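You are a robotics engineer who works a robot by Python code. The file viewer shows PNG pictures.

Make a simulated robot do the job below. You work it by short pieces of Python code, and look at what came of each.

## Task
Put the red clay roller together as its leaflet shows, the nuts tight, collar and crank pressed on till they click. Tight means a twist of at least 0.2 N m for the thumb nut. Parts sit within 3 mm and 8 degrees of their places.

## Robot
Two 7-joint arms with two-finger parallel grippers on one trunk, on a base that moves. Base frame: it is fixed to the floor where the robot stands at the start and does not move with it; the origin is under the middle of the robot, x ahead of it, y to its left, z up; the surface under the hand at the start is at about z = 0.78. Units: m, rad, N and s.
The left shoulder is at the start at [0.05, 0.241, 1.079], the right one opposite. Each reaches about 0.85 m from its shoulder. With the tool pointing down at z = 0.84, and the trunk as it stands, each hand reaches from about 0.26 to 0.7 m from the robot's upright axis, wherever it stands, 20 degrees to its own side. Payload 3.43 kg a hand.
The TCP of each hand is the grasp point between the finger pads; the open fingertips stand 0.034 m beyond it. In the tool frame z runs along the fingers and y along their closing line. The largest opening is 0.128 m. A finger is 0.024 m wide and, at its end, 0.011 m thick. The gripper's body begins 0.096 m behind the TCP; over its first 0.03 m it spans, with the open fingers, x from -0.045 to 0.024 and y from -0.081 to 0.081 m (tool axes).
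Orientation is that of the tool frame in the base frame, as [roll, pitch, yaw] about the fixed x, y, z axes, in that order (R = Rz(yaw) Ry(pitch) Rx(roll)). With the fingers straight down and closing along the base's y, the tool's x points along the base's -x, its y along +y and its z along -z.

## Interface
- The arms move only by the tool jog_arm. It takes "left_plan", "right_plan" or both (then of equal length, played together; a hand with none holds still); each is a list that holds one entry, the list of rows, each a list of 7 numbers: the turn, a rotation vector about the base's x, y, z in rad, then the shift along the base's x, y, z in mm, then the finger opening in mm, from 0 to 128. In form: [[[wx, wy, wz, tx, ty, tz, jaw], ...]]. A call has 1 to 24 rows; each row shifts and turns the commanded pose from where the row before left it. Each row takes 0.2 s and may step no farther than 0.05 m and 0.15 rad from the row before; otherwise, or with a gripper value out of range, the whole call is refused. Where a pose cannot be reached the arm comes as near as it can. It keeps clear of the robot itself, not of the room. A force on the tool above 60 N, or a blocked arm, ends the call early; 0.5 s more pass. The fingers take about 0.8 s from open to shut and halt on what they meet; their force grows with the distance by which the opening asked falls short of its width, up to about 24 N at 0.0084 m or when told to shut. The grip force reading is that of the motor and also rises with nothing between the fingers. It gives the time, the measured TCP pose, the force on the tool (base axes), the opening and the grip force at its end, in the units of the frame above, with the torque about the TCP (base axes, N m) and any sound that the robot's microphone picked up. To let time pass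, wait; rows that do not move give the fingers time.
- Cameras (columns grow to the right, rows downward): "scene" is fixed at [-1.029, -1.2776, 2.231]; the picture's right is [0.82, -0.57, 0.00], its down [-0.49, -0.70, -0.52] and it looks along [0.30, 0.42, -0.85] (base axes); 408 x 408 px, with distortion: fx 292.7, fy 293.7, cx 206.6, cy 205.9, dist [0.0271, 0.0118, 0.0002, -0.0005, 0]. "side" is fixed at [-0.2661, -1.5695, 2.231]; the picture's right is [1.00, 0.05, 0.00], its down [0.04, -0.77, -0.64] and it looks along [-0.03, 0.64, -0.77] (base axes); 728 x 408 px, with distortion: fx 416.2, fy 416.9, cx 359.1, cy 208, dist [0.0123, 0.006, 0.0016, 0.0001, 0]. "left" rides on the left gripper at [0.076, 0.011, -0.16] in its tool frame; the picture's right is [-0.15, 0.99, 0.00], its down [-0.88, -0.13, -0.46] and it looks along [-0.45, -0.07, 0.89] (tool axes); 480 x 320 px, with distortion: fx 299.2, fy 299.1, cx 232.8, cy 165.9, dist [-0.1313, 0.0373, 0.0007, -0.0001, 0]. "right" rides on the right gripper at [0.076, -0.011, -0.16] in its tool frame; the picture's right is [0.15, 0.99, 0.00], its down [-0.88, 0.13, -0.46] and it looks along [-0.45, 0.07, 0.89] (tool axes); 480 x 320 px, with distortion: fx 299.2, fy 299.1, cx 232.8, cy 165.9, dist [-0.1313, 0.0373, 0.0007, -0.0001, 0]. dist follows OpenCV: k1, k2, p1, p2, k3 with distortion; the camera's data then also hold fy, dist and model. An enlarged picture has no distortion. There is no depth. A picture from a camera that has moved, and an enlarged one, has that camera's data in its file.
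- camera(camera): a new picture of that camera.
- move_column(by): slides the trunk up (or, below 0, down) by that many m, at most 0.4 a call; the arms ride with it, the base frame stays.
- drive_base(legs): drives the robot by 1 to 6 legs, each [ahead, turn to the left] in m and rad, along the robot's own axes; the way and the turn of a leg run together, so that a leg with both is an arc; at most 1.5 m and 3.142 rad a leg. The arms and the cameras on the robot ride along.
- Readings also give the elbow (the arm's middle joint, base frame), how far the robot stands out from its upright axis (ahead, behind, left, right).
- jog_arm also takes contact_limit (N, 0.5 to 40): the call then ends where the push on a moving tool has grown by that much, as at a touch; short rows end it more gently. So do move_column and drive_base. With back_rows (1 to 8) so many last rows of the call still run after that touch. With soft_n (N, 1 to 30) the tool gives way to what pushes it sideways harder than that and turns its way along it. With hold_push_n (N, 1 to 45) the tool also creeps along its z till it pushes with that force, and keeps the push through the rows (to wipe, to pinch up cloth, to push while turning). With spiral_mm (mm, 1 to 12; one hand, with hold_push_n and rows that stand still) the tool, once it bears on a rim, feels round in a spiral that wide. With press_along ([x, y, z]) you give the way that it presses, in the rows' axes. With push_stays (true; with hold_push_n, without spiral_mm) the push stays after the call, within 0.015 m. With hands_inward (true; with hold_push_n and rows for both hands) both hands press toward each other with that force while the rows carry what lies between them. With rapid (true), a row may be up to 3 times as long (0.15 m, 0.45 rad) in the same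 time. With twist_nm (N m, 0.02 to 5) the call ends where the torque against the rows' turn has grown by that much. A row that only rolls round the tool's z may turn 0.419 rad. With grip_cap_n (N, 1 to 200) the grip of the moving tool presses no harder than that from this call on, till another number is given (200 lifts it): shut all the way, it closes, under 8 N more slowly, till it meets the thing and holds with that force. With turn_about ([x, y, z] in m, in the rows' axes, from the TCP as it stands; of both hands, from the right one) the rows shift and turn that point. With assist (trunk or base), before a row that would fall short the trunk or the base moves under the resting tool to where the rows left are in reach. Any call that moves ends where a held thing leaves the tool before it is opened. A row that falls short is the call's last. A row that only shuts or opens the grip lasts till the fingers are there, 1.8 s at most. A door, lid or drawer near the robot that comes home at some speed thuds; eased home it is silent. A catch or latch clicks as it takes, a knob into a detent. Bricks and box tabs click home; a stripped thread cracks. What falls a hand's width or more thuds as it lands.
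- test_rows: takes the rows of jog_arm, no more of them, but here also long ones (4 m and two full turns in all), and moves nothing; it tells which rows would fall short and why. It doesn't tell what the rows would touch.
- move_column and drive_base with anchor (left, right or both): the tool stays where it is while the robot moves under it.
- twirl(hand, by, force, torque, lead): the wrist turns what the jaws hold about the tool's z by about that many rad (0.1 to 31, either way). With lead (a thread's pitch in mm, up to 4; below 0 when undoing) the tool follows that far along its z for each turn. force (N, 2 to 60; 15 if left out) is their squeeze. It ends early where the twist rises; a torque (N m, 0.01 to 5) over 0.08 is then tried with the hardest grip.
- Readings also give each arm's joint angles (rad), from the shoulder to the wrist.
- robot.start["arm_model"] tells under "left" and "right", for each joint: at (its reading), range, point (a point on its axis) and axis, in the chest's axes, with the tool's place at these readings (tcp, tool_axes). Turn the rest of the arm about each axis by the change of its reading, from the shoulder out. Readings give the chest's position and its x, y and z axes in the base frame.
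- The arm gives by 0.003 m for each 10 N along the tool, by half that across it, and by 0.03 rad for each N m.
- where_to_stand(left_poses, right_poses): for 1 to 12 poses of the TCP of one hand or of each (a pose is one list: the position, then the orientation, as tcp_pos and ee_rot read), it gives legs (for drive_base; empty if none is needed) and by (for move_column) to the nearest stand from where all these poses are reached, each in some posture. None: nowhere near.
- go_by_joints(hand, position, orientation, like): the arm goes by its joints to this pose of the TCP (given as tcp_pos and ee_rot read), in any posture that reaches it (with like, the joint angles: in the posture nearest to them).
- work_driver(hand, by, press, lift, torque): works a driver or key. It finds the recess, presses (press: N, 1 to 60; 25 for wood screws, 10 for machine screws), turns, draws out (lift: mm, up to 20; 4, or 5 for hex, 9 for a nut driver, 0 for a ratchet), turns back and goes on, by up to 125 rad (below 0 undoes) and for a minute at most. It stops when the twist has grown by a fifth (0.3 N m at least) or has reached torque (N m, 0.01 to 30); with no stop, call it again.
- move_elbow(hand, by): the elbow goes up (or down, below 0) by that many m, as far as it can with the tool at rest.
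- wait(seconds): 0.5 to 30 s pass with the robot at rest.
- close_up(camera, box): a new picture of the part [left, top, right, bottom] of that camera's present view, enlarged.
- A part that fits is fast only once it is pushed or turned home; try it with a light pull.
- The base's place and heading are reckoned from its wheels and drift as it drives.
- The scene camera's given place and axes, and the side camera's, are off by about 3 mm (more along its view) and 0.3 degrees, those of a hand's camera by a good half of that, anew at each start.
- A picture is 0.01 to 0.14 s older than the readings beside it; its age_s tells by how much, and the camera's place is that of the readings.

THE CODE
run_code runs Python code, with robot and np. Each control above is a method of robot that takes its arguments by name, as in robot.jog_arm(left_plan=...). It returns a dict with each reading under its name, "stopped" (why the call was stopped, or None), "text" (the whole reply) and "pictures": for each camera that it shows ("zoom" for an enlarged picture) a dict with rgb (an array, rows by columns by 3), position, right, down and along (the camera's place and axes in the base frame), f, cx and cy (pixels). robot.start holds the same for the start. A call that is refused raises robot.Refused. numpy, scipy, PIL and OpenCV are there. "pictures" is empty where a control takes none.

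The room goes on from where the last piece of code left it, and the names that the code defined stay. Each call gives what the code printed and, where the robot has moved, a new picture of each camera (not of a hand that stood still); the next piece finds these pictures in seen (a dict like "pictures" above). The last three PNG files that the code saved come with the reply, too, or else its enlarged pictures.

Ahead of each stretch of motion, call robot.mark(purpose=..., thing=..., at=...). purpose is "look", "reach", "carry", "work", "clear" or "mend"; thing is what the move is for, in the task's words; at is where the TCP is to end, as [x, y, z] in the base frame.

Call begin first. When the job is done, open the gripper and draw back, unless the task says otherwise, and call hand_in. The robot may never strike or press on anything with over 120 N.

Request:
begin()

```text
The code runs in /workdir/runs/start0.
t: 0.0
left_tcp_pos: [0.4385, -0.048, 1.0892]
left_ee_rot: [-3.14, 0.001, 3.141]
left_force: [0.3, 0.9, -0.7]
left_ft_torque: [-0.01, 0.03, -0.01]
left_grip_width: 0.1282
left_grip_force: 0.1
left_joint angles: [1.998, -0.042, -1.342, 1.091, -1.265, 1.937, -1.902]
left_elbow: [0.3299, 0.2096, 1.212]
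right_tcp_pos: [0.3192, -0.3956, 1.0152]
right_ee_rot: [-3.142, -0.001, -3.141]
right_force: [-0.8, -0.4, 0.6]
right_ft_torque: [0.0, 0.01, 0.02]
right_grip_width: 0.1282
right_grip_force: 0.1
right_joint angles: [0.171, 2.037, 0.138, 2.035, 2.126, -1.632, 0.475]
right_elbow: [0.0446, -0.5172, 1.2238]
trunk travel left (down, up): [-0.25, 0.151]
robot x, y, heading: [-0.0016, -0.0017, -0.0]
stands out: [0.483, 0.28, 0.294, 0.589]
chest position: [0.0003, -0.0007, 1.0784]
chest axes: [[1.0, 0.0, 0.0], [0.0, 1.0, 0.0], [0.0, 0.0, 1.0]]
at 0 s; pictures: scene, right, left, side
```

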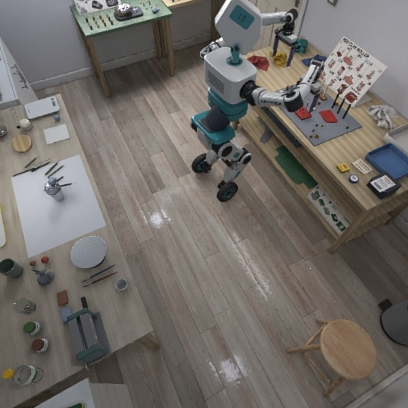

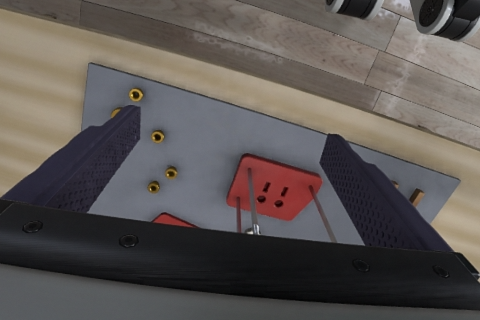

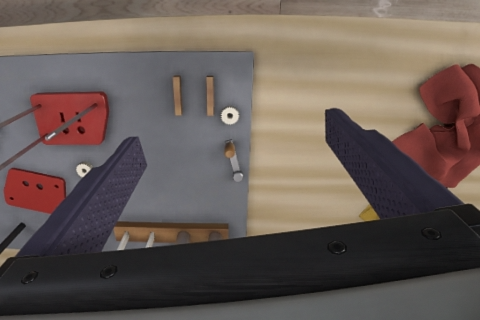

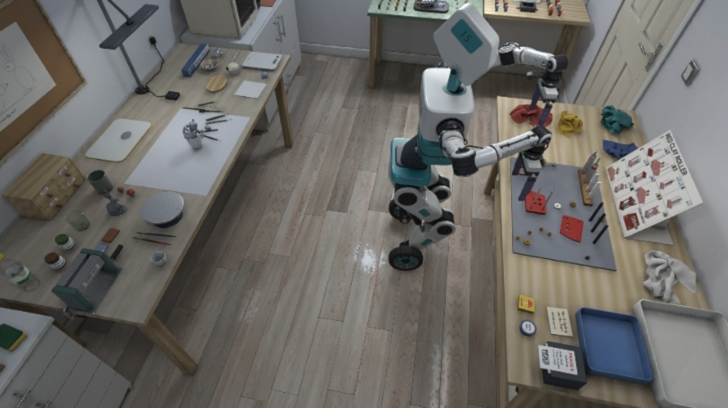

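```python
from PIL import Image
def save(p,name,scale=1):
    im=Image.fromarray(np.asarray(p['rgb']).astype('uint8'))
    if scale!=1: im=im.resize((int(im.width*scale),int(im.height*scale)),Image.LANCZOS)
    im.save(name)
r=robot.close_up(camera='side',box=[600,125,710,245])
print(r['text']); print({k:(v if k!='rgb' else v.shape) for k,v in r['pictures']['zoom'].items()})
save(r['pictures']['zoom'],'a.png')
r=robot.close_up(camera='scene',box=[315,30,395,110])
save(r['pictures']['zoom'],'b.png')
r=robot.close_up(camera='side',box=[505,150,625,275])
save(r['pictures']['zoom'],'c.png')
print(robot.start.keys()); print(robot.start['arm_model'])
```

```text
3.43 times; it has an f, cx and cy of its own
{'position': array([-0.2661, -1.5695,  2.231 ]), 'right': array([0.9987, 0.0501, 0.    ]), 'down': array([ 0.0386, -0.7696, -0.6374]), 'along': array([-0.0319,  0.6366, -0.7705]), 'f': 1426.5, 'cx': -546.8, 'cy': 283.4, 'age_s': 0.039, 'rgb': (409, 728, 3)}
dict_keys(['stopped', 'text', 't', 'left_tcp_pos', 'left_ee_rot', 'left_force', 'left_ft_torque', 'left_grip_width', 'left_grip_force', 'left_joint angles', 'left_elbow', 'right_tcp_pos', 'right_ee_rot', 'right_force', 'right_ft_torque', 'right_grip_width', 'right_grip_force', 'right_joint angles', 'right_elbow', 'trunk travel left (down, up)', 'robot x, y, heading', 'stands out', 'chest position', 'chest axes', 'pictures', 'arm_model'])
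{'left': {'at': [1.9984, -0.04154, -1.34286, 1.09066, -1.26589, 1.93784, -1.90276], 'range': [[-1.15192, 2.96706], [-0.40143, 2.56563], [-2.56563, 2.56563], [0.03491, 2.51327], [-2.86234, 2.86234], [-2.00713, 2.00713], [-3.00197, 3.00197]], 'point': [[0.05, 0.1767, 0.0], [0.05, 0.2411, 0.0], [0.1346, 0.2373, 0.0385], [0.3292, 0.2088, 0.1322], [0.3758, 0.1323, 0.1723], [0.4378, -0.0477, 0.2455], [0.4378, -0.0477, 0.1905]], 'axis': [[0.0, -1.0, 0.0], [-0.4146, 0.0, 0.91], [-0.9092, 0.0416, -0.4143], [0.3954, -0.2258, -0.8903], [-0.3042, 0.8824, -0.3588], [0.9454, 0.3259, -0.0001], [0.0001, 0.0, 1.0]], 'slides': [False, False, False, False, False, False, False], 'tcp': [0.4378, -0.0477, 0.0095], 'tool_axes': [[-1.0, 0.0, 0.0001], [0.0, 1.0, 0.0], [-0.0001, 0.0, -1.0]]}, 'right': {'at': [0.17069, 2.0375, 0.13823, 2.03488, 2.12581, -1.63118, 0.47438], 'range': [[-1.15192, 2.96706], [-0.40143, 2.56563], [-2.56563, 2.56563], [0.03491, 2.51327], [-2.86234, 2.86234], [-2.00713, 2.00713], [-3.00197, 3.00197]], 'point': [[0.05, -0.1768, 0.0], [0.05, -0.2412, 0.0], [0.0429, -0.3242, 0.0412], [0.0454, -0.5168, 0.1433], [0.1379, -0.4885, 0.1596], [0.3191, -0.3956, 0.1719], [0.3191, -0.3956, 0.1169]], 'axis': [[0.0, -1.0, 0.0], [-0.9855, 0.0, -0.1699], [-0.0765, -0.893, 0.4434], [-0.2861, 0.4457, 0.8482], [0.8883, 0.4552, 0.0604], [0.4561, -0.89, 0.0001], [0.0002, -0.0001, -1.0]], 'slides': [False, False, False, False, False, False, False], 'tcp': [0.3191, -0.3956, -0.0641], 'tool_axes': [[-1.0, 0.0008, -0.0002], [0.0008, 1.0, -0.0001], [0.0002, -0.0001, -1.0]]}}
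at 0 s; pictures: a.png, b.png, c.png
```

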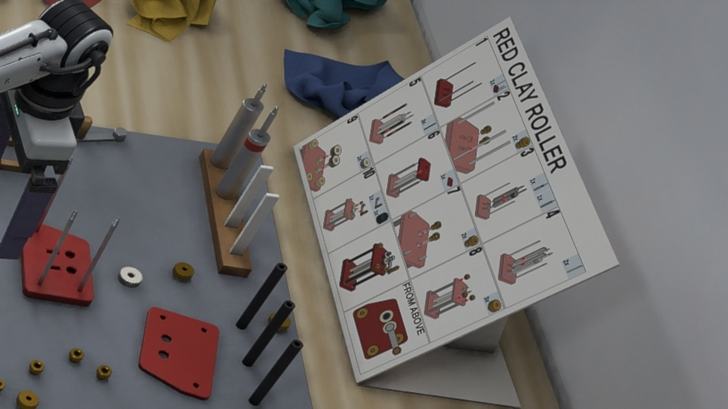

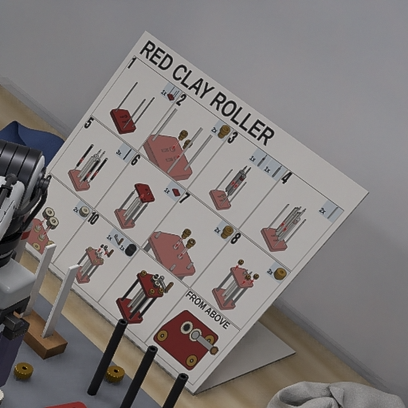

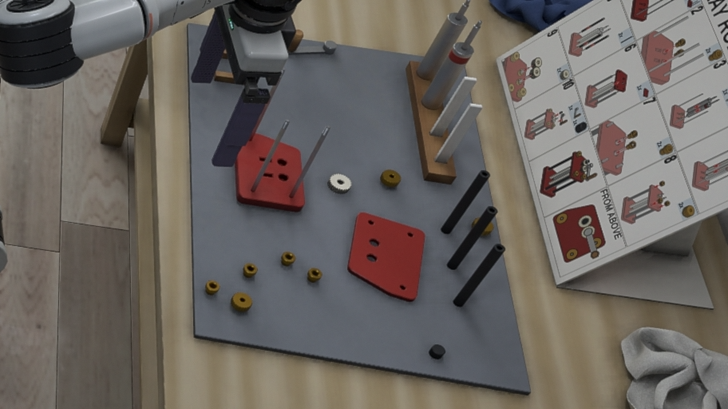

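```python
import cv2
def ray(p,u,v):
    d=np.array(p['along'])+np.array(p['right'])*(u-p['cx'])/p['f']+np.array(p['down'])*(v-p['cy'])/p.get('fy',p['f'])
    return d/np.linalg.norm(d)
def zoom(cam,box):
    r=robot.close_up(camera=cam,box=[float(b) for b in box]); return r['pictures']['zoom']
def proj(p,P):
    P=np.asarray(P,float); d=P-np.array(p['position'])
    z=d@np.array(p['along'])
    return np.stack([p['cx']+p['f']*(d@np.array(p['right']))/z, p['cy']+p.get('fy',p['f'])*(d@np.array(p['down']))/z],-1)
def onz(p,u,v,z):
    d=ray(p,u,v); o=np.array(p['position']); return o+d*(z-o[2])/d[2]
def tri(obs):
    A=np.zeros((3,3));b=np.zeros(3)
    for p,u,v in obs:
        d=ray(p,u,v);M=np.eye(3)-np.outer(d,d);A+=M;b+=M@np.array(p['position'])
    X=np.linalg.solve(A,b)
    return X,[np.round(proj(p,X)-[u,v],1) for p,u,v in obs]
pa=zoom('side',[600,125,710,245]); pb=zoom('scene',[315,30,395,110])
cs=[tri([(pa,510,17),(pb,147,31)]),tri([(pa,619,264),(pb,368,191)]),tri([(pa,357,383),(pb,195,392)])]
for c in cs: print(c)
TL,TR,BR=[c[0] for c in cs]
def rect(ps,TL,U,V,W,H):
    uu,vv=np.meshgrid(np.linspace(0,1,W),np.linspace(0,1,H))
    P=TL+uu[...,None]*U+vv[...,None]*V
    acc=np.zeros((H,W,3));w=np.zeros((H,W))
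    for p in ps:
        q=proj(p,P).astype('float32')
        im=cv2.remap(np.asarray(p['rgb']).astype('float32'),q[...,0],q[...,1],cv2.INTER_CUBIC)
        h,w_=p['rgb'].shape[:2]
        m=(q[...,0]>2)&(q[...,0]<w_-3)&(q[...,1]>2)&(q[...,1]<h-3)
        acc+=im*m[...,None];w+=m
    return np.clip(acc/np.maximum(w,1)[...,None],0,255).astype('uint8')
ps=[zoom('side',[595,y,595+120,y+67]) for y in (125,150,180)]
print(ps[0]['f'])
im=rect(ps,TL,TR-TL,BR-TR,1400,1100); Image.fromarray(im).save('a.png')
ps2=[zoom('scene',[x,y,x+66,y+66]) for x,y in ((320,32),(322,45))]
im=rect(ps2,TL,TR-TL,BR-TR,1400,1100); Image.fromarray(im).save('b.png')
```

```text
(array([ 1.00309834, -0.09001604,  1.0470547 ]), [array([-1.5,  2.9]), array([ 0.3, -3.3])])
(array([ 0.95160272, -0.50130046,  1.04545557]), [array([-0.8,  1.6]), array([ 0.2, -1.7])])
(array([ 0.79678723, -0.48808072,  0.79326573]), [array([-0.7,  1.7]), array([-0. , -1.8])])
2555.8
at 0 s; pictures: a.png, b.png
```

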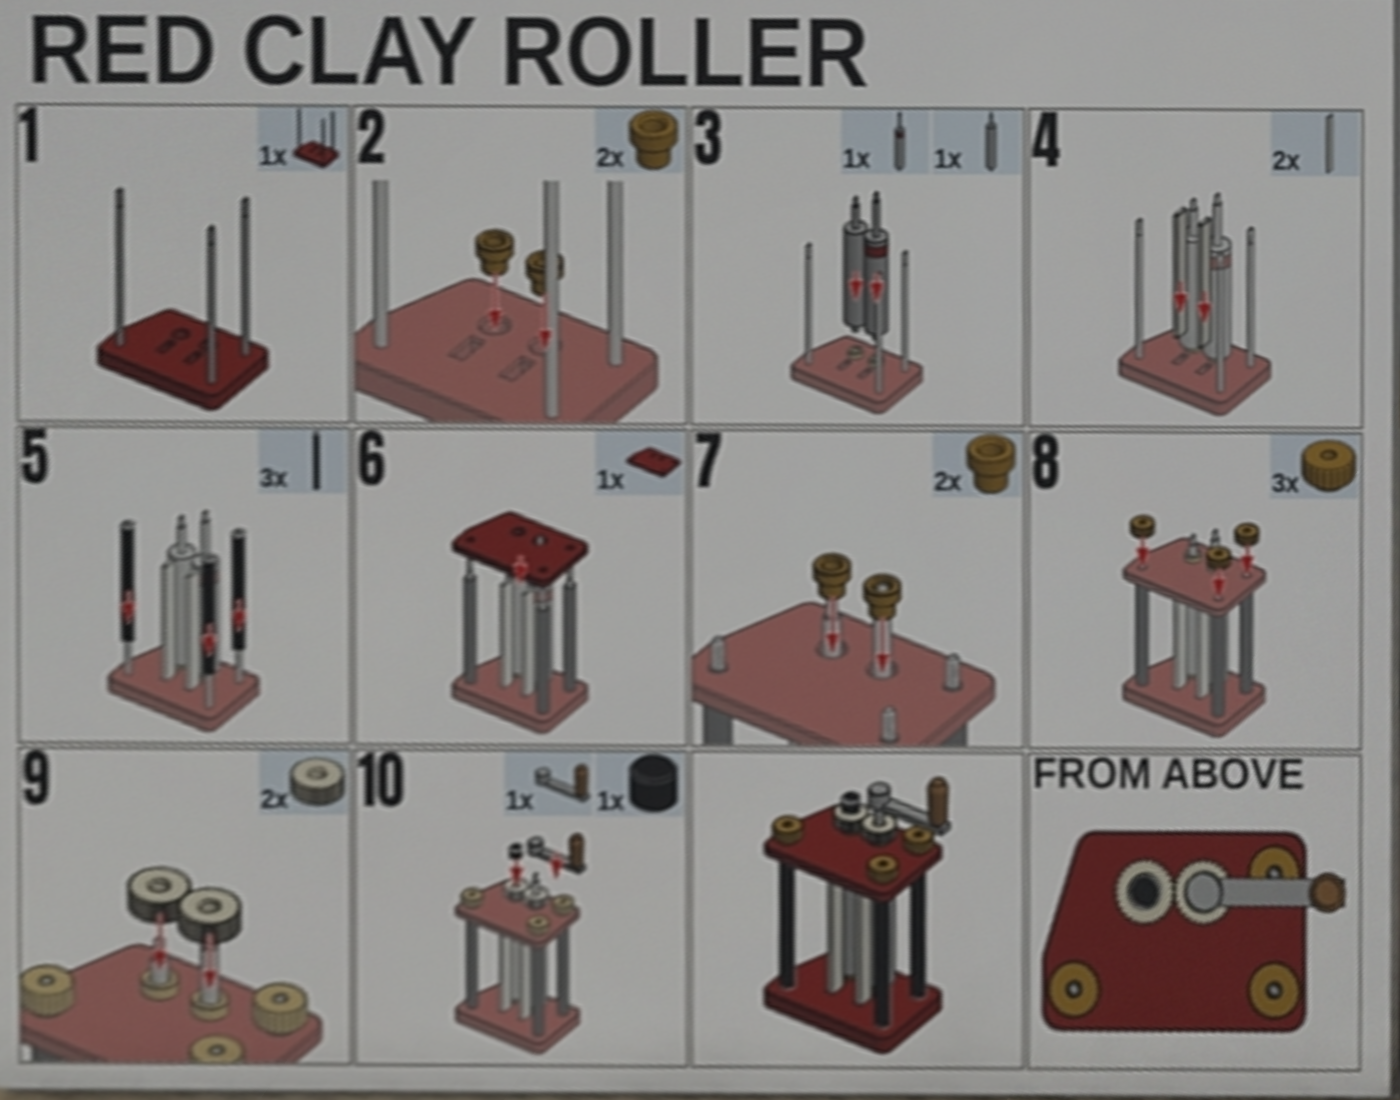

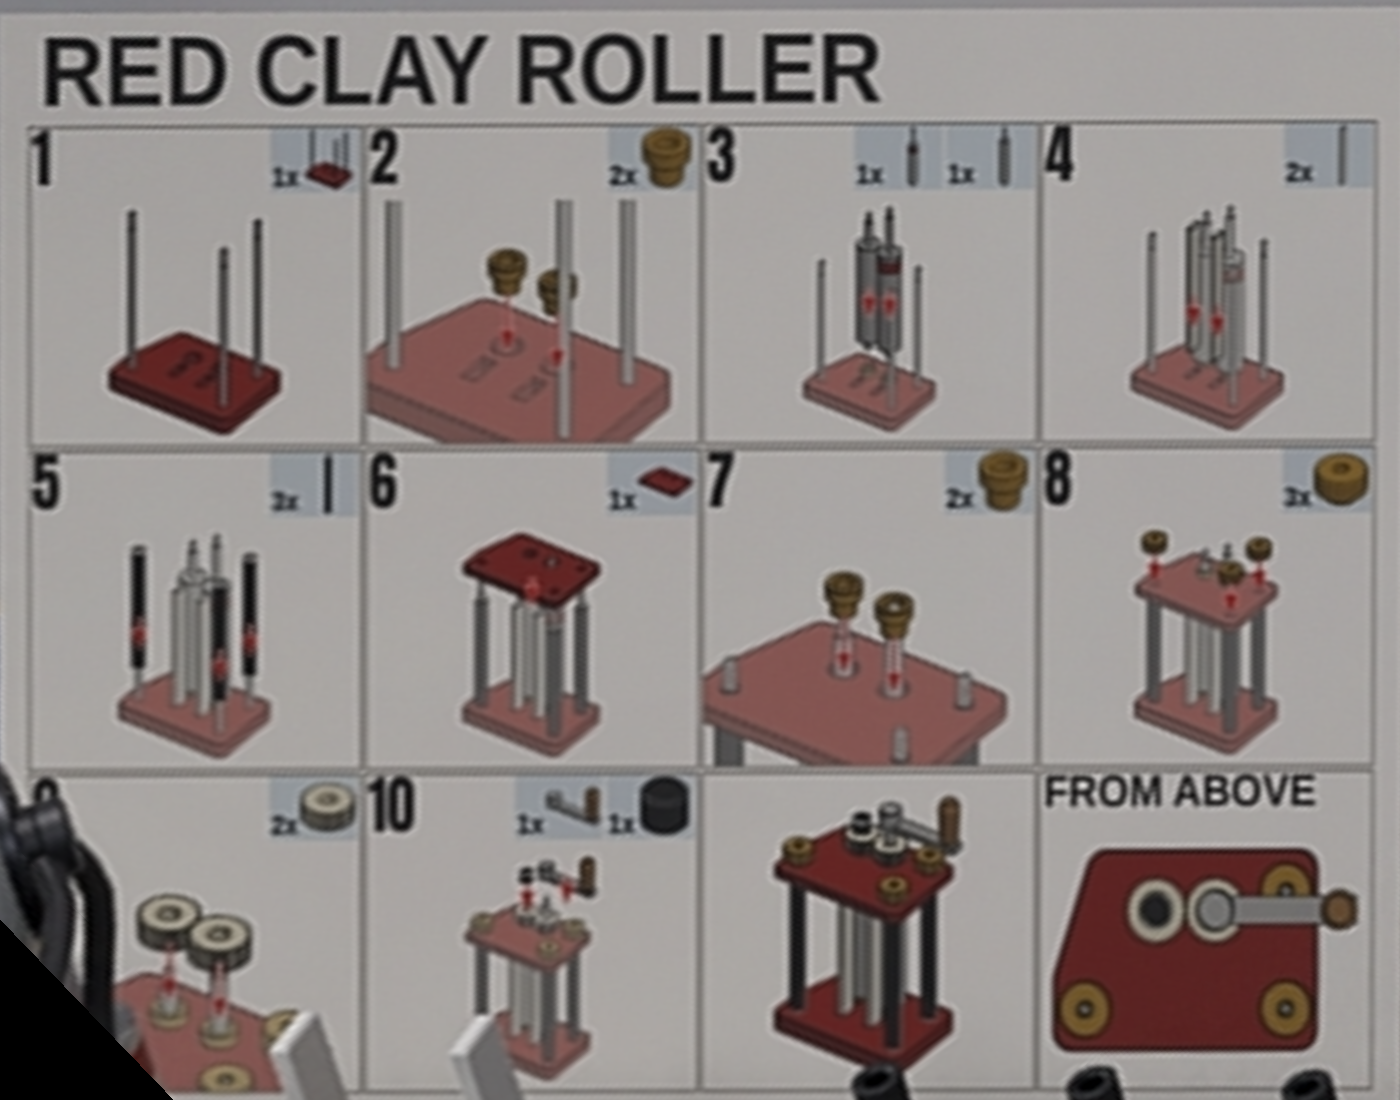

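```python
S1=zoom('side',[505,165,625,232]); save(S1,'a.png',2)
S2=zoom('side',[505,205,625,272]); save(S2,'b.png',2)
S3=zoom('side',[505,140,625,207]); save(S3,'c.png',2)
```

```text
at 0 s; pictures: a.png, b.png, c.png
```

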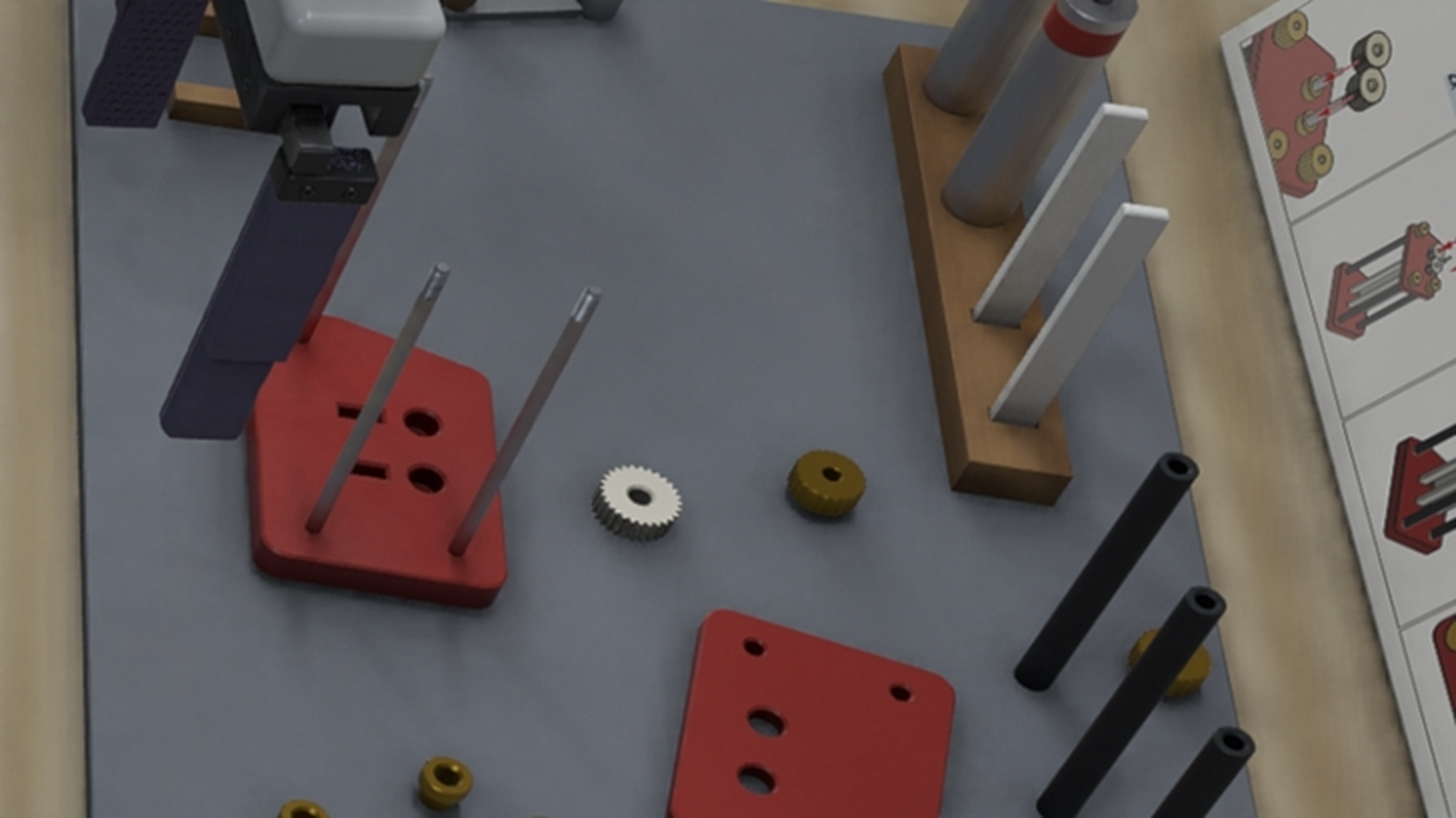

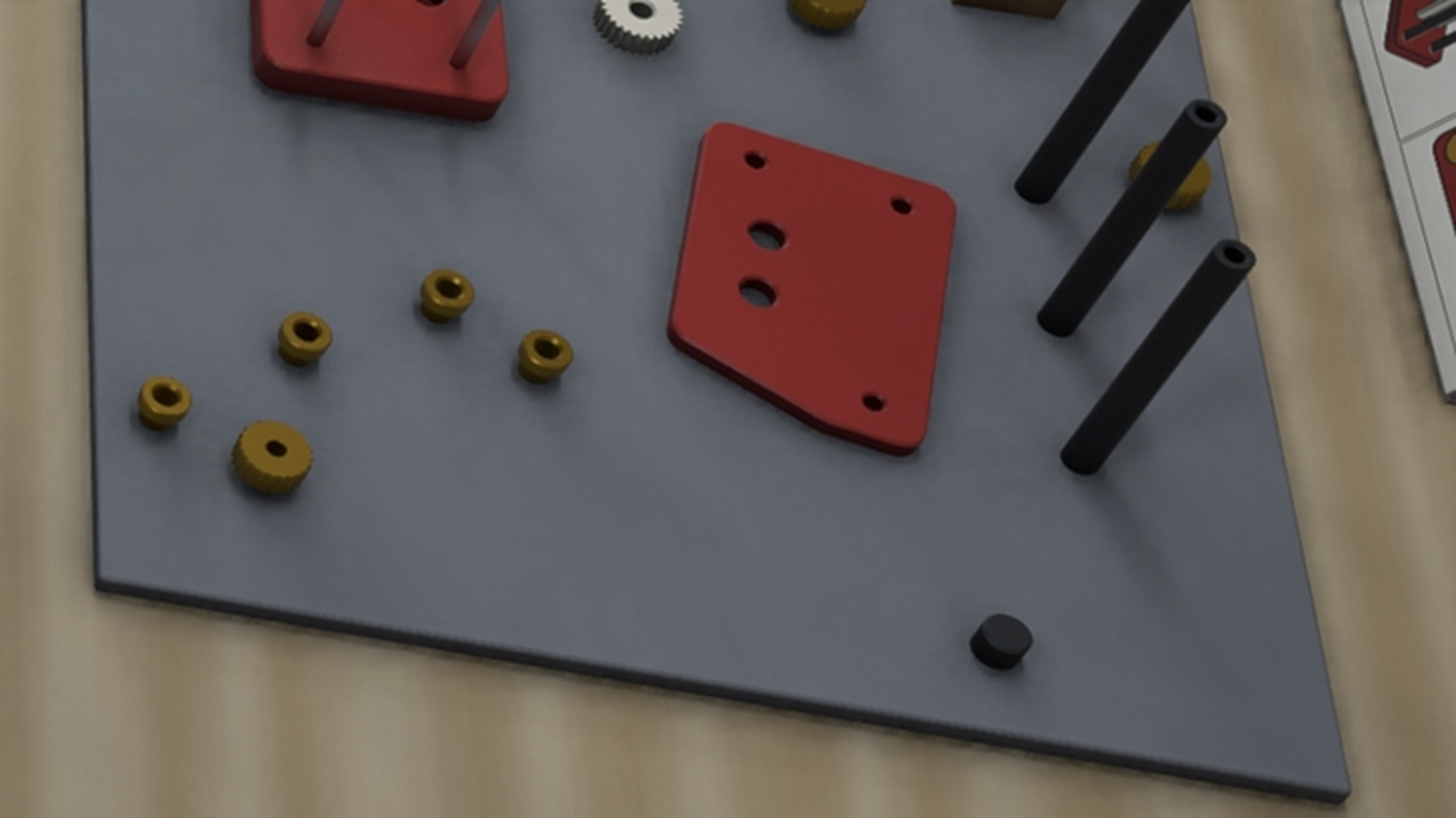

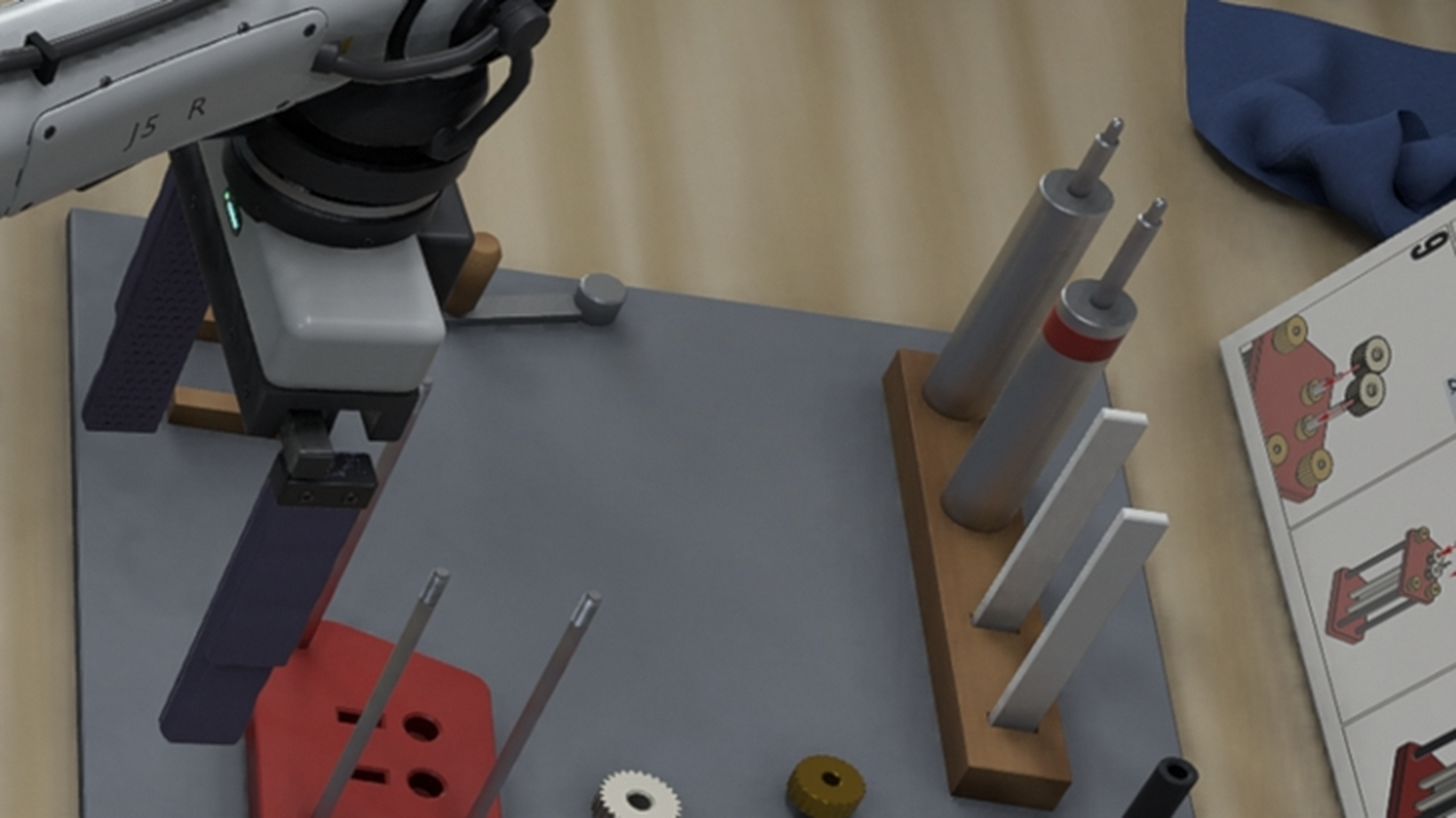

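```python
L1=zoom('left',[0,70,150,230]); save(L1,'a.png',2)
L2=zoom('left',[150,65,270,195]); save(L2,'b.png',2)
R1=zoom('right',[215,140,335,240]); save(R1,'c.png',2)
```

```text
at 0 s; pictures: a.png, b.png, c.png
```

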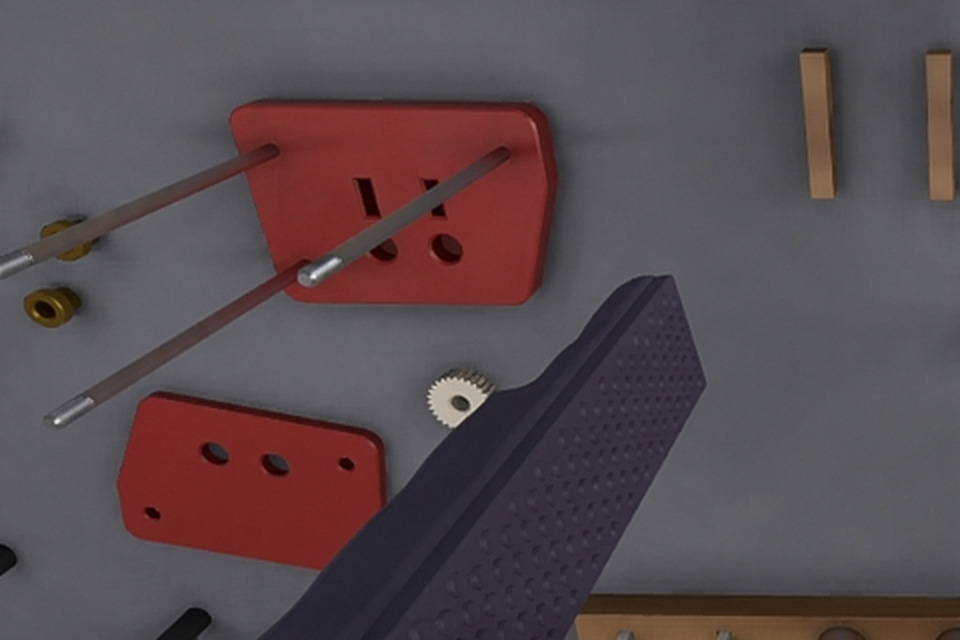

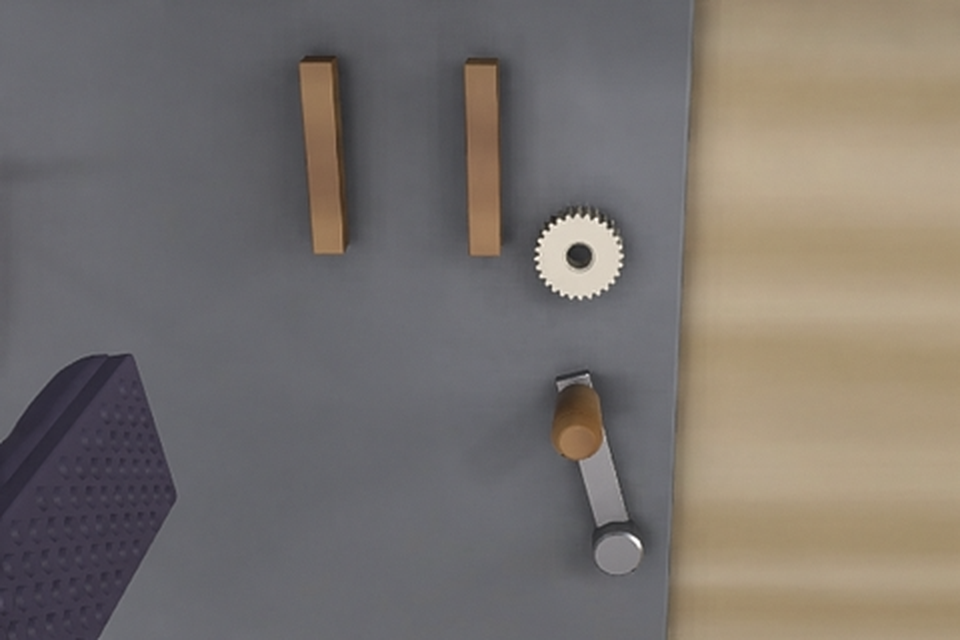

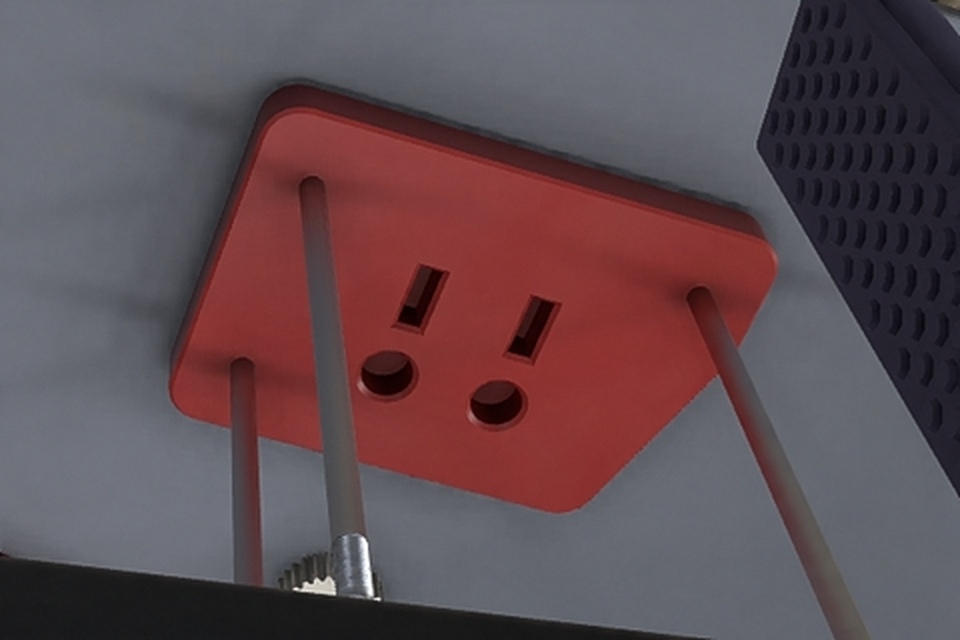

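```python
np.set_printoptions(precision=4,suppress=True,linewidth=160)
def h(p,u,v,s=2): return (p,(u+.5)/s-.5,(v+.5)/s-.5)
F={'holeA':[h(S1,426,479),h(R1,387,375),h(L1,381,246)],
'holeB':[h(S1,422,422),h(R1,496,405),h(L1,446,247)],
'rod1b':[h(S1,315,527),h(R1,312,184),h(L1,272,151)],
'rod2b':[h(S1,458,549),h(R1,241,365),h(L1,304,266)],
'rod3b':[h(S1,304,337),h(R1,698,295),h(L1,502,153)],
'rod2t':[h(S1,592,293),h(L1,52,421)],
'rod3t':[h(S1,427,80),h(L1,308,278)],
'gear1':[h(S1,639,496),h(L1,460,402)],
'tpA':[h(S2,767,235),h(L1,275,464)],
'tpB':[h(S2,757,292),h(L1,215,453)],
'tp2':[h(S2,755,160),h(L1,346,464)],
'tp3':[h(S2,873,402),h(L1,152,513)],
'hub':[h(S3,602,291),h(L2,618,553)],
}
for k,o in F.items():
    print(k,*tri(o))
print('hand cams only')
for k in ['holeA','holeB','rod1b','rod2b','rod3b']: print(k,*tri(F[k][1:]))
C1=zoom('scene',[280,85,348,153]); save(C1,'a.png',3)
C2=zoom('scene',[300,65,368,133]); save(C2,'b.png',3)
R2=zoom('right',[90,75,210,205]); save(R2,'c.png',2)
```

```text
holeA [ 0.4803 -0.3296  0.8061] [array([0.8, 0.1]), array([-0. ,  1.3]), array([-0. , -1.3])]
holeB [ 0.4847 -0.3023  0.8065] [array([0.6, 0.4]), array([0.4, 1.4]), array([-0.1, -1.2])]
rod1b [ 0.434  -0.3558  0.807 ] [array([0.2, 0.5]), array([-0.8,  4.2]), array([ 0. , -2.5])]
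rod2b [ 0.483  -0.3642  0.8077] [array([0.1, 0.4]), array([-0.8,  3.9]), array([ 0.2, -2.2])]
rod3b [ 0.4488 -0.2634  0.8077] [array([-0.2,  0.7]), array([-0.1,  3.5]), array([-0. , -1.7])]
rod2t [ 0.4833 -0.3635  0.9454] [array([ 1.7, -0.5]), array([-0.1, -1.7])]
rod3t [ 0.4499 -0.2632  0.9448] [array([ 1.1, -0.3]), array([-0. , -1.1])]
gear1 [ 0.5598 -0.3285  0.8004] [array([ 1.1, -0.3]), array([-0. , -0.8])]
tpA [ 0.5798 -0.4299  0.7984] [array([ 1.3, -0.4]), array([-0. , -0.9])]
tpB [ 0.5698 -0.4554  0.7982] [array([ 1.6, -0.4]), array([-0. , -1.1])]
tp2 [ 0.5844 -0.396   0.7987] [array([ 1.4, -0.4]), array([-0., -1.])]
tp3 [ 0.5971 -0.5017  0.7986] [array([ 1.8, -0.5]), array([-0. , -1.2])]
hub [ 0.6099 -0.0637  0.8039] [array([ 0.8, -0.4]), array([-0.1, -0.9])]
hand cams only
holeA [ 0.4808 -0.3298  0.8056] [array([-0.8,  1.4]), array([ 0.2, -0.9])]
holeB [ 0.4853 -0.3027  0.8057] [array([-0.7,  1.3]), array([ 0.2, -0.9])]
rod1b [ 0.4343 -0.3562  0.806 ] [array([-2. ,  3.7]), array([ 0.4, -2.3])]
rod2b [ 0.4834 -0.3646  0.8068] [array([-1.8,  3.4]), array([ 0.6, -2.1])]
rod3b [ 0.449  -0.2638  0.8066] [array([-1.5,  2.6]), array([ 0.3, -1.7])]
at 0 s; pictures: a.png, b.png, c.png
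```

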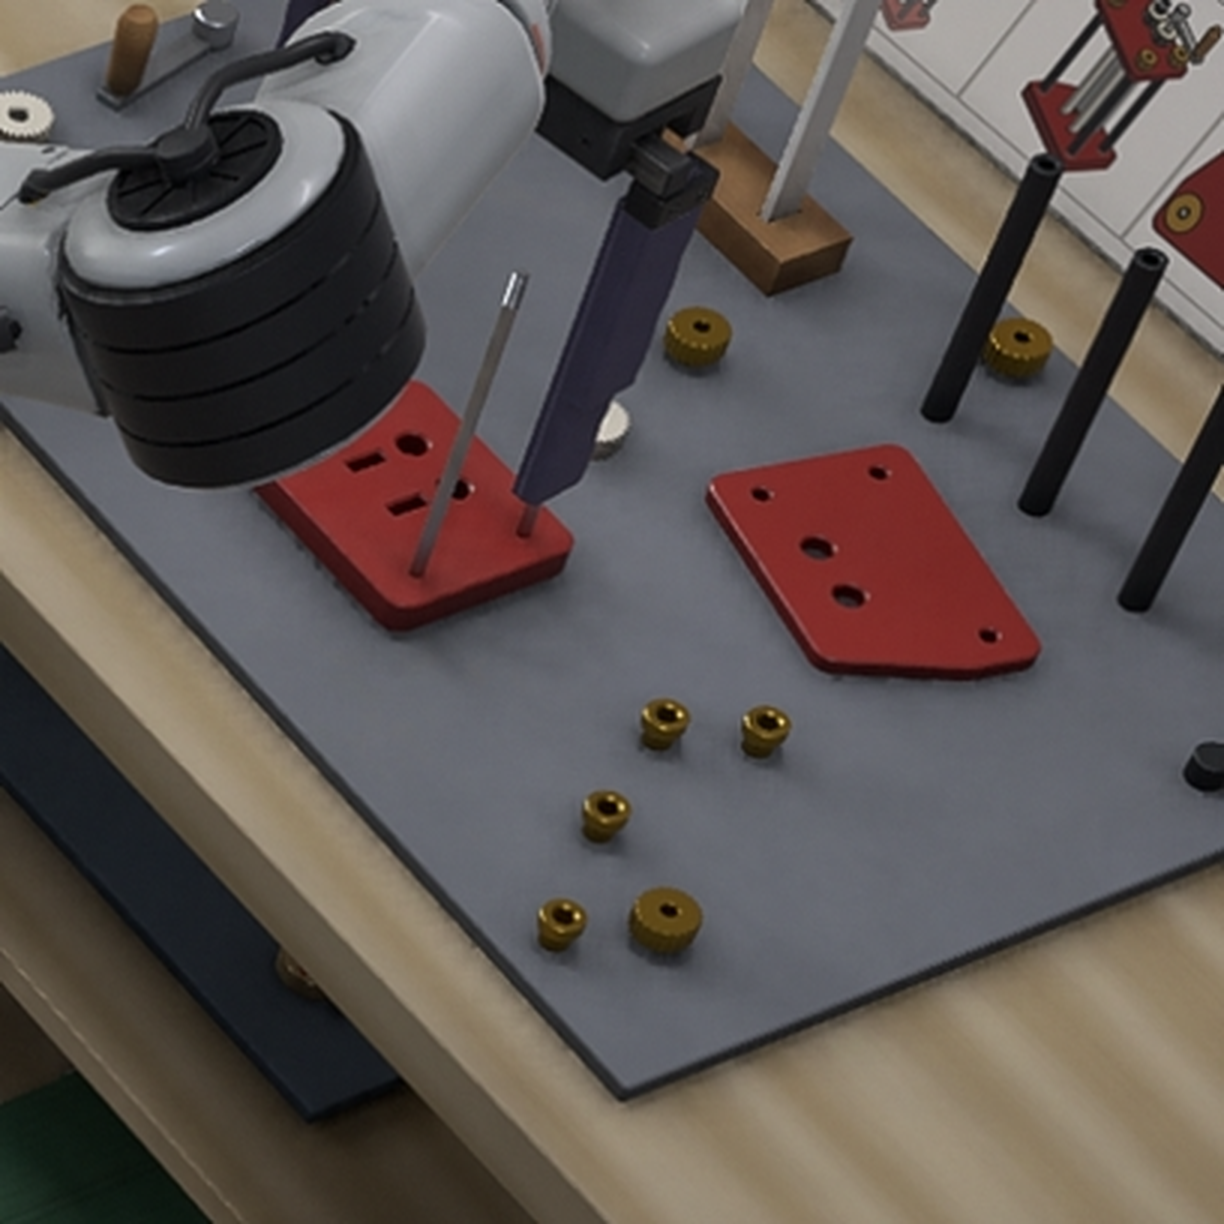

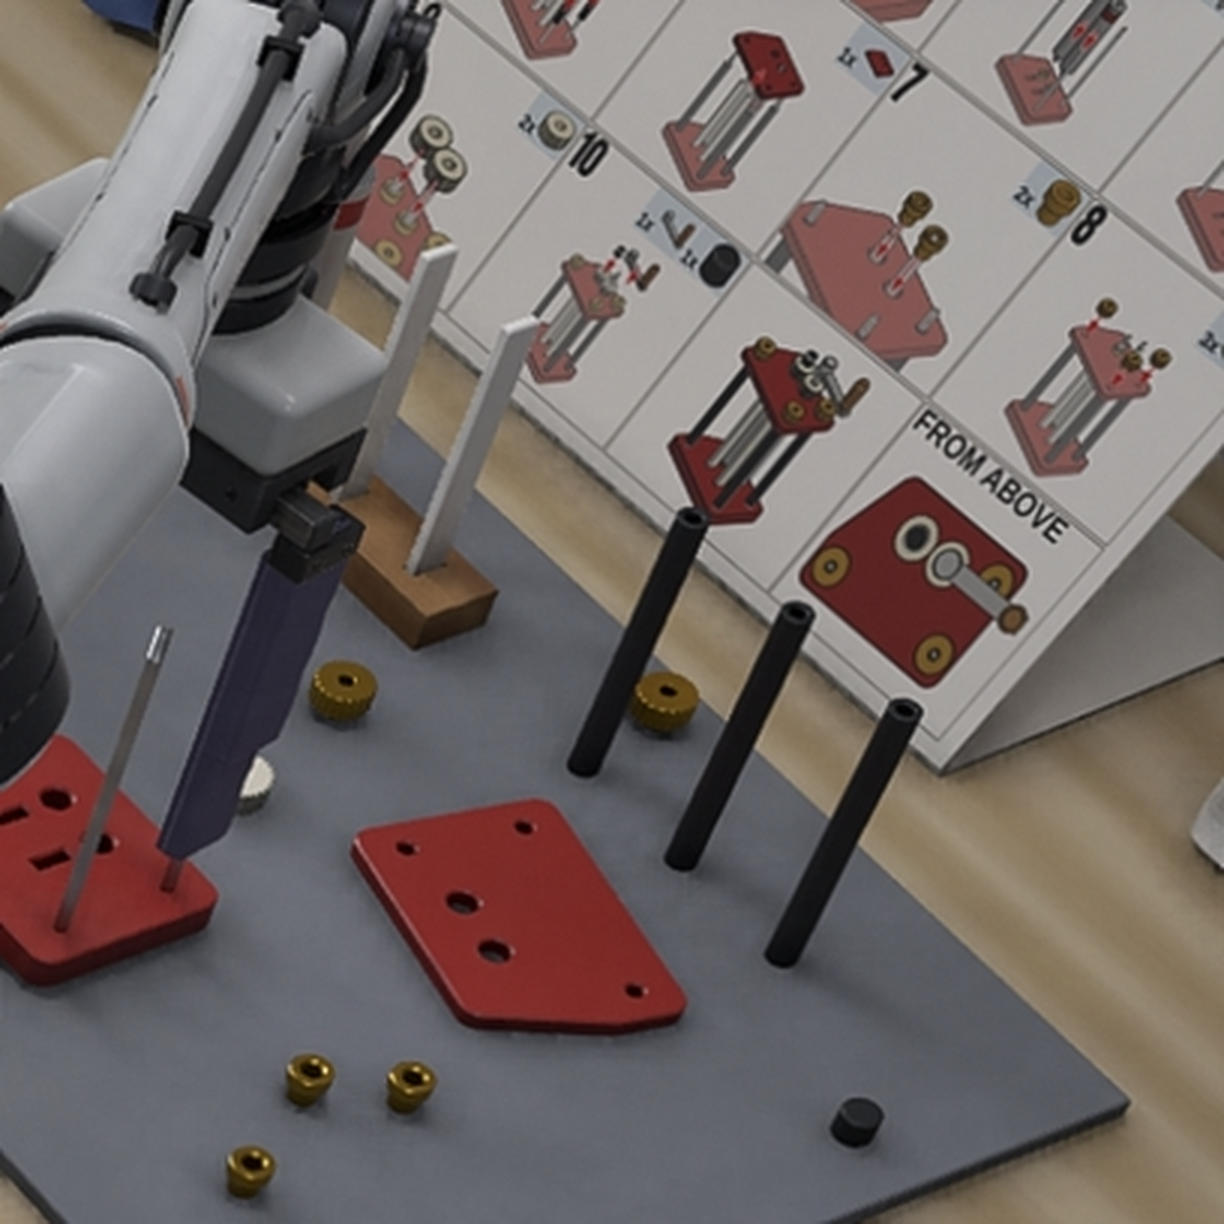

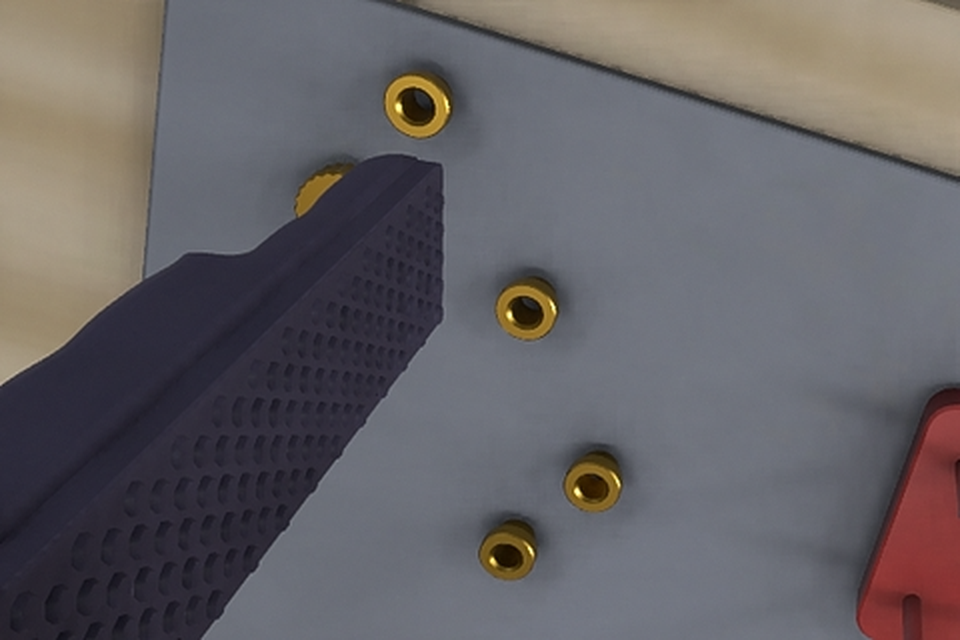

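```python
def h3(p,u,v): return h(p,u,v,3)
F.update({
'bush1':[h(S2,165,397),h3(C1,562,916),h(R2,418,105)],
'bush2':[h(S2,306,331),h3(C1,607,807),h(R2,527,310)],
'bush3':[h(S2,448,289),h3(C1,666,715),h(R2,593,484)],
'bush4':[h(S2,547,349),h3(C1,767,722),h(R2,507,553)],
'nut1':[h(S2,276,448),h3(C1,668,910)],
'nut2':[h(S1,831,473),h3(C1,702,326)],
'sp1t':[h(S1,1178,467),h3(C2,692,519)],
'sp2t':[h(S2,1206,115),h3(C2,798,612)],
'sp3t':[h(S2,1235,255),h3(C2,905,710)],
'collar':[h(S2,1004,634),h3(C2,859,1114)],
'strip1t':[h(S3,1125,416),h3(C2,437,250)],
'strip2t':[h(S3,1145,516),h3(C2,520,323)],
'tp1':[h(S2,902,205),h3(C2,525,827)],
'gear2':[h3(C1,18,115),h(L2,579,256)],
'knob':[h3(C1,137,14),h(L2,576,441)],
'rod1t':[h(S1,441,269),h3(C1,518,276)],
})
F['hub'].append(h3(C1,215,14))
F['tpA'].append(h3(C2,462,902));F['tpB'].append(h3(C2,494,950));F['tp2'].append(h3(C2,406,848));F['tp3'].append(h3(C2,635,990))
F['holeB'].append(h3(C1,412,443))
for k,o in F.items():
    print(k,*tri(o))
print('nut3',onz(C2,*h3(C2,668,690)[1:],0.803))
print('mat corner',tri([h(S2,97,581),h3(C1,624,1094)]),tri([h(S2,1349,792),h3(C2,1130,1102)]))
print('rollers base',onz(S3,*h(S3,962,390)[1:],0.81),onz(S3,*h(S3,982,497)[1:],0.81))
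T=zoom('side',[380,90,620,400]); save(T,'a.png',2)
T2=zoom('scene',[180,20,400,260]); save(T2,'b.png',2)
```

```text
holeA [ 0.4803 -0.3296  0.8061] [array([0.8, 0.1]), array([-0. ,  1.3]), array([-0. , -1.3])]
holeB [ 0.4853 -0.3035  0.8038] [array([0.6, 4. ]), array([-3., -1.]), array([ 0.4, -1.4]), array([-1. , -3.7])]
rod1b [ 0.434  -0.3558  0.807 ] [array([0.2, 0.5]), array([-0.8,  4.2]), array([ 0. , -2.5])]
rod2b [ 0.483  -0.3642  0.8077] [array([0.1, 0.4]), array([-0.8,  3.9]), array([ 0.2, -2.2])]
rod3b [ 0.4488 -0.2634  0.8077] [array([-0.2,  0.7]), array([-0.1,  3.5]), array([-0. , -1.7])]
rod2t [ 0.4833 -0.3635  0.9454] [array([ 1.7, -0.5]), array([-0.1, -1.7])]
rod3t [ 0.4499 -0.2632  0.9448] [array([ 1.1, -0.3]), array([-0. , -1.1])]
gear1 [ 0.5598 -0.3285  0.8004] [array([ 1.1, -0.3]), array([-0. , -0.8])]
tpA [ 0.5802 -0.432   0.7957] [array([1.3, 4.4]), array([-0.3, -1.7]), array([-0.6, -3.2])]
tpB [ 0.5702 -0.4577  0.7957] [array([1.7, 4.4]), array([-0.3, -1.8]), array([-0.8, -3.1])]
tp2 [ 0.5849 -0.3982  0.7958] [array([1.4, 4.6]), array([-0.3, -1.8]), array([-0.6, -3.3])]
tp3 [ 0.5975 -0.5041  0.7961] [array([2. , 4.5]), array([-0.3, -1.9]), array([-0.8, -3.2])]
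hub [ 0.6113 -0.0638  0.799 ] [array([0.4, 4.3]), array([-0.1, -2.6]), array([ 0. , -3.6])]
bush1 [ 0.3509 -0.517   0.8001] [array([0.3, 4.3]), array([-1.9, -2.6]), array([-1.7, -0. ])]
bush2 [ 0.405  -0.4867  0.8004] [array([0.1, 4.7]), array([-2., -3.]), array([-1.7,  0. ])]
bush3 [ 0.4587 -0.4654  0.8002] [array([0.1, 4.4]), array([-1.8, -2.8]), array([-1.6,  0.1])]
bush4 [ 0.4867 -0.4903  0.8006] [array([-0.1,  4.5]), array([-1.8, -2.7]), array([-1.5,  0.3])]
nut1 [ 0.3806 -0.5413  0.8063] [array([-1.5,  4.3]), array([-0.3, -2.9])]
nut2 [ 0.626  -0.3237  0.8062] [array([-1.8,  4.5]), array([-0.1, -3.1])]
sp1t [ 0.6816 -0.403   0.9072] [array([-1.7,  4.1]), array([-0. , -2.9])]
sp2t [ 0.6711 -0.4631  0.9089] [array([-1.6,  3.8]), array([-0. , -2.6])]
sp3t [ 0.6616 -0.5222  0.909 ] [array([-1.6,  4. ]), array([-0.1, -2.7])]
collar [ 0.608  -0.6025  0.8031] [array([-1.5,  4. ]), array([-0.2, -2.6])]
strip1t [ 0.7087 -0.2434  0.9176] [array([-1.7,  3.9]), array([ 0. , -2.8])]
strip2t [ 0.6991 -0.2945  0.9194] [array([-1.6,  3.8]), array([ 0. , -2.7])]
tp1 [ 0.6267 -0.42    0.8004] [array([-1.8,  4.5]), array([-0.2, -3.1])]
gear2 [ 0.5054 -0.0618  0.7893] [array([ 0.4, -0.1]), array([ 0.3, -0.5])]
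knob [ 0.5561 -0.0697  0.8214] [array([ 1.2, -0.4]), array([ 0.9, -1.9])]
rod1t [ 0.432  -0.358   0.9435] [array([-1.8,  4.7]), array([-0.1, -3.3])]
nut3 [ 0.7257 -0.403   0.803 ]
mat corner (array([ 0.3161, -0.5884,  0.7908]), [array([-1.6,  4.5]), array([-0.4, -3. ])]) (array([ 0.7085, -0.652 ,  0.7929]), [array([-1.6,  4.2]), array([-0.2, -2.7])])
rollers base [ 0.7321 -0.1191  0.81  ] [ 0.723  -0.1768  0.81  ]
at 0 s; pictures: a.png, b.png
```

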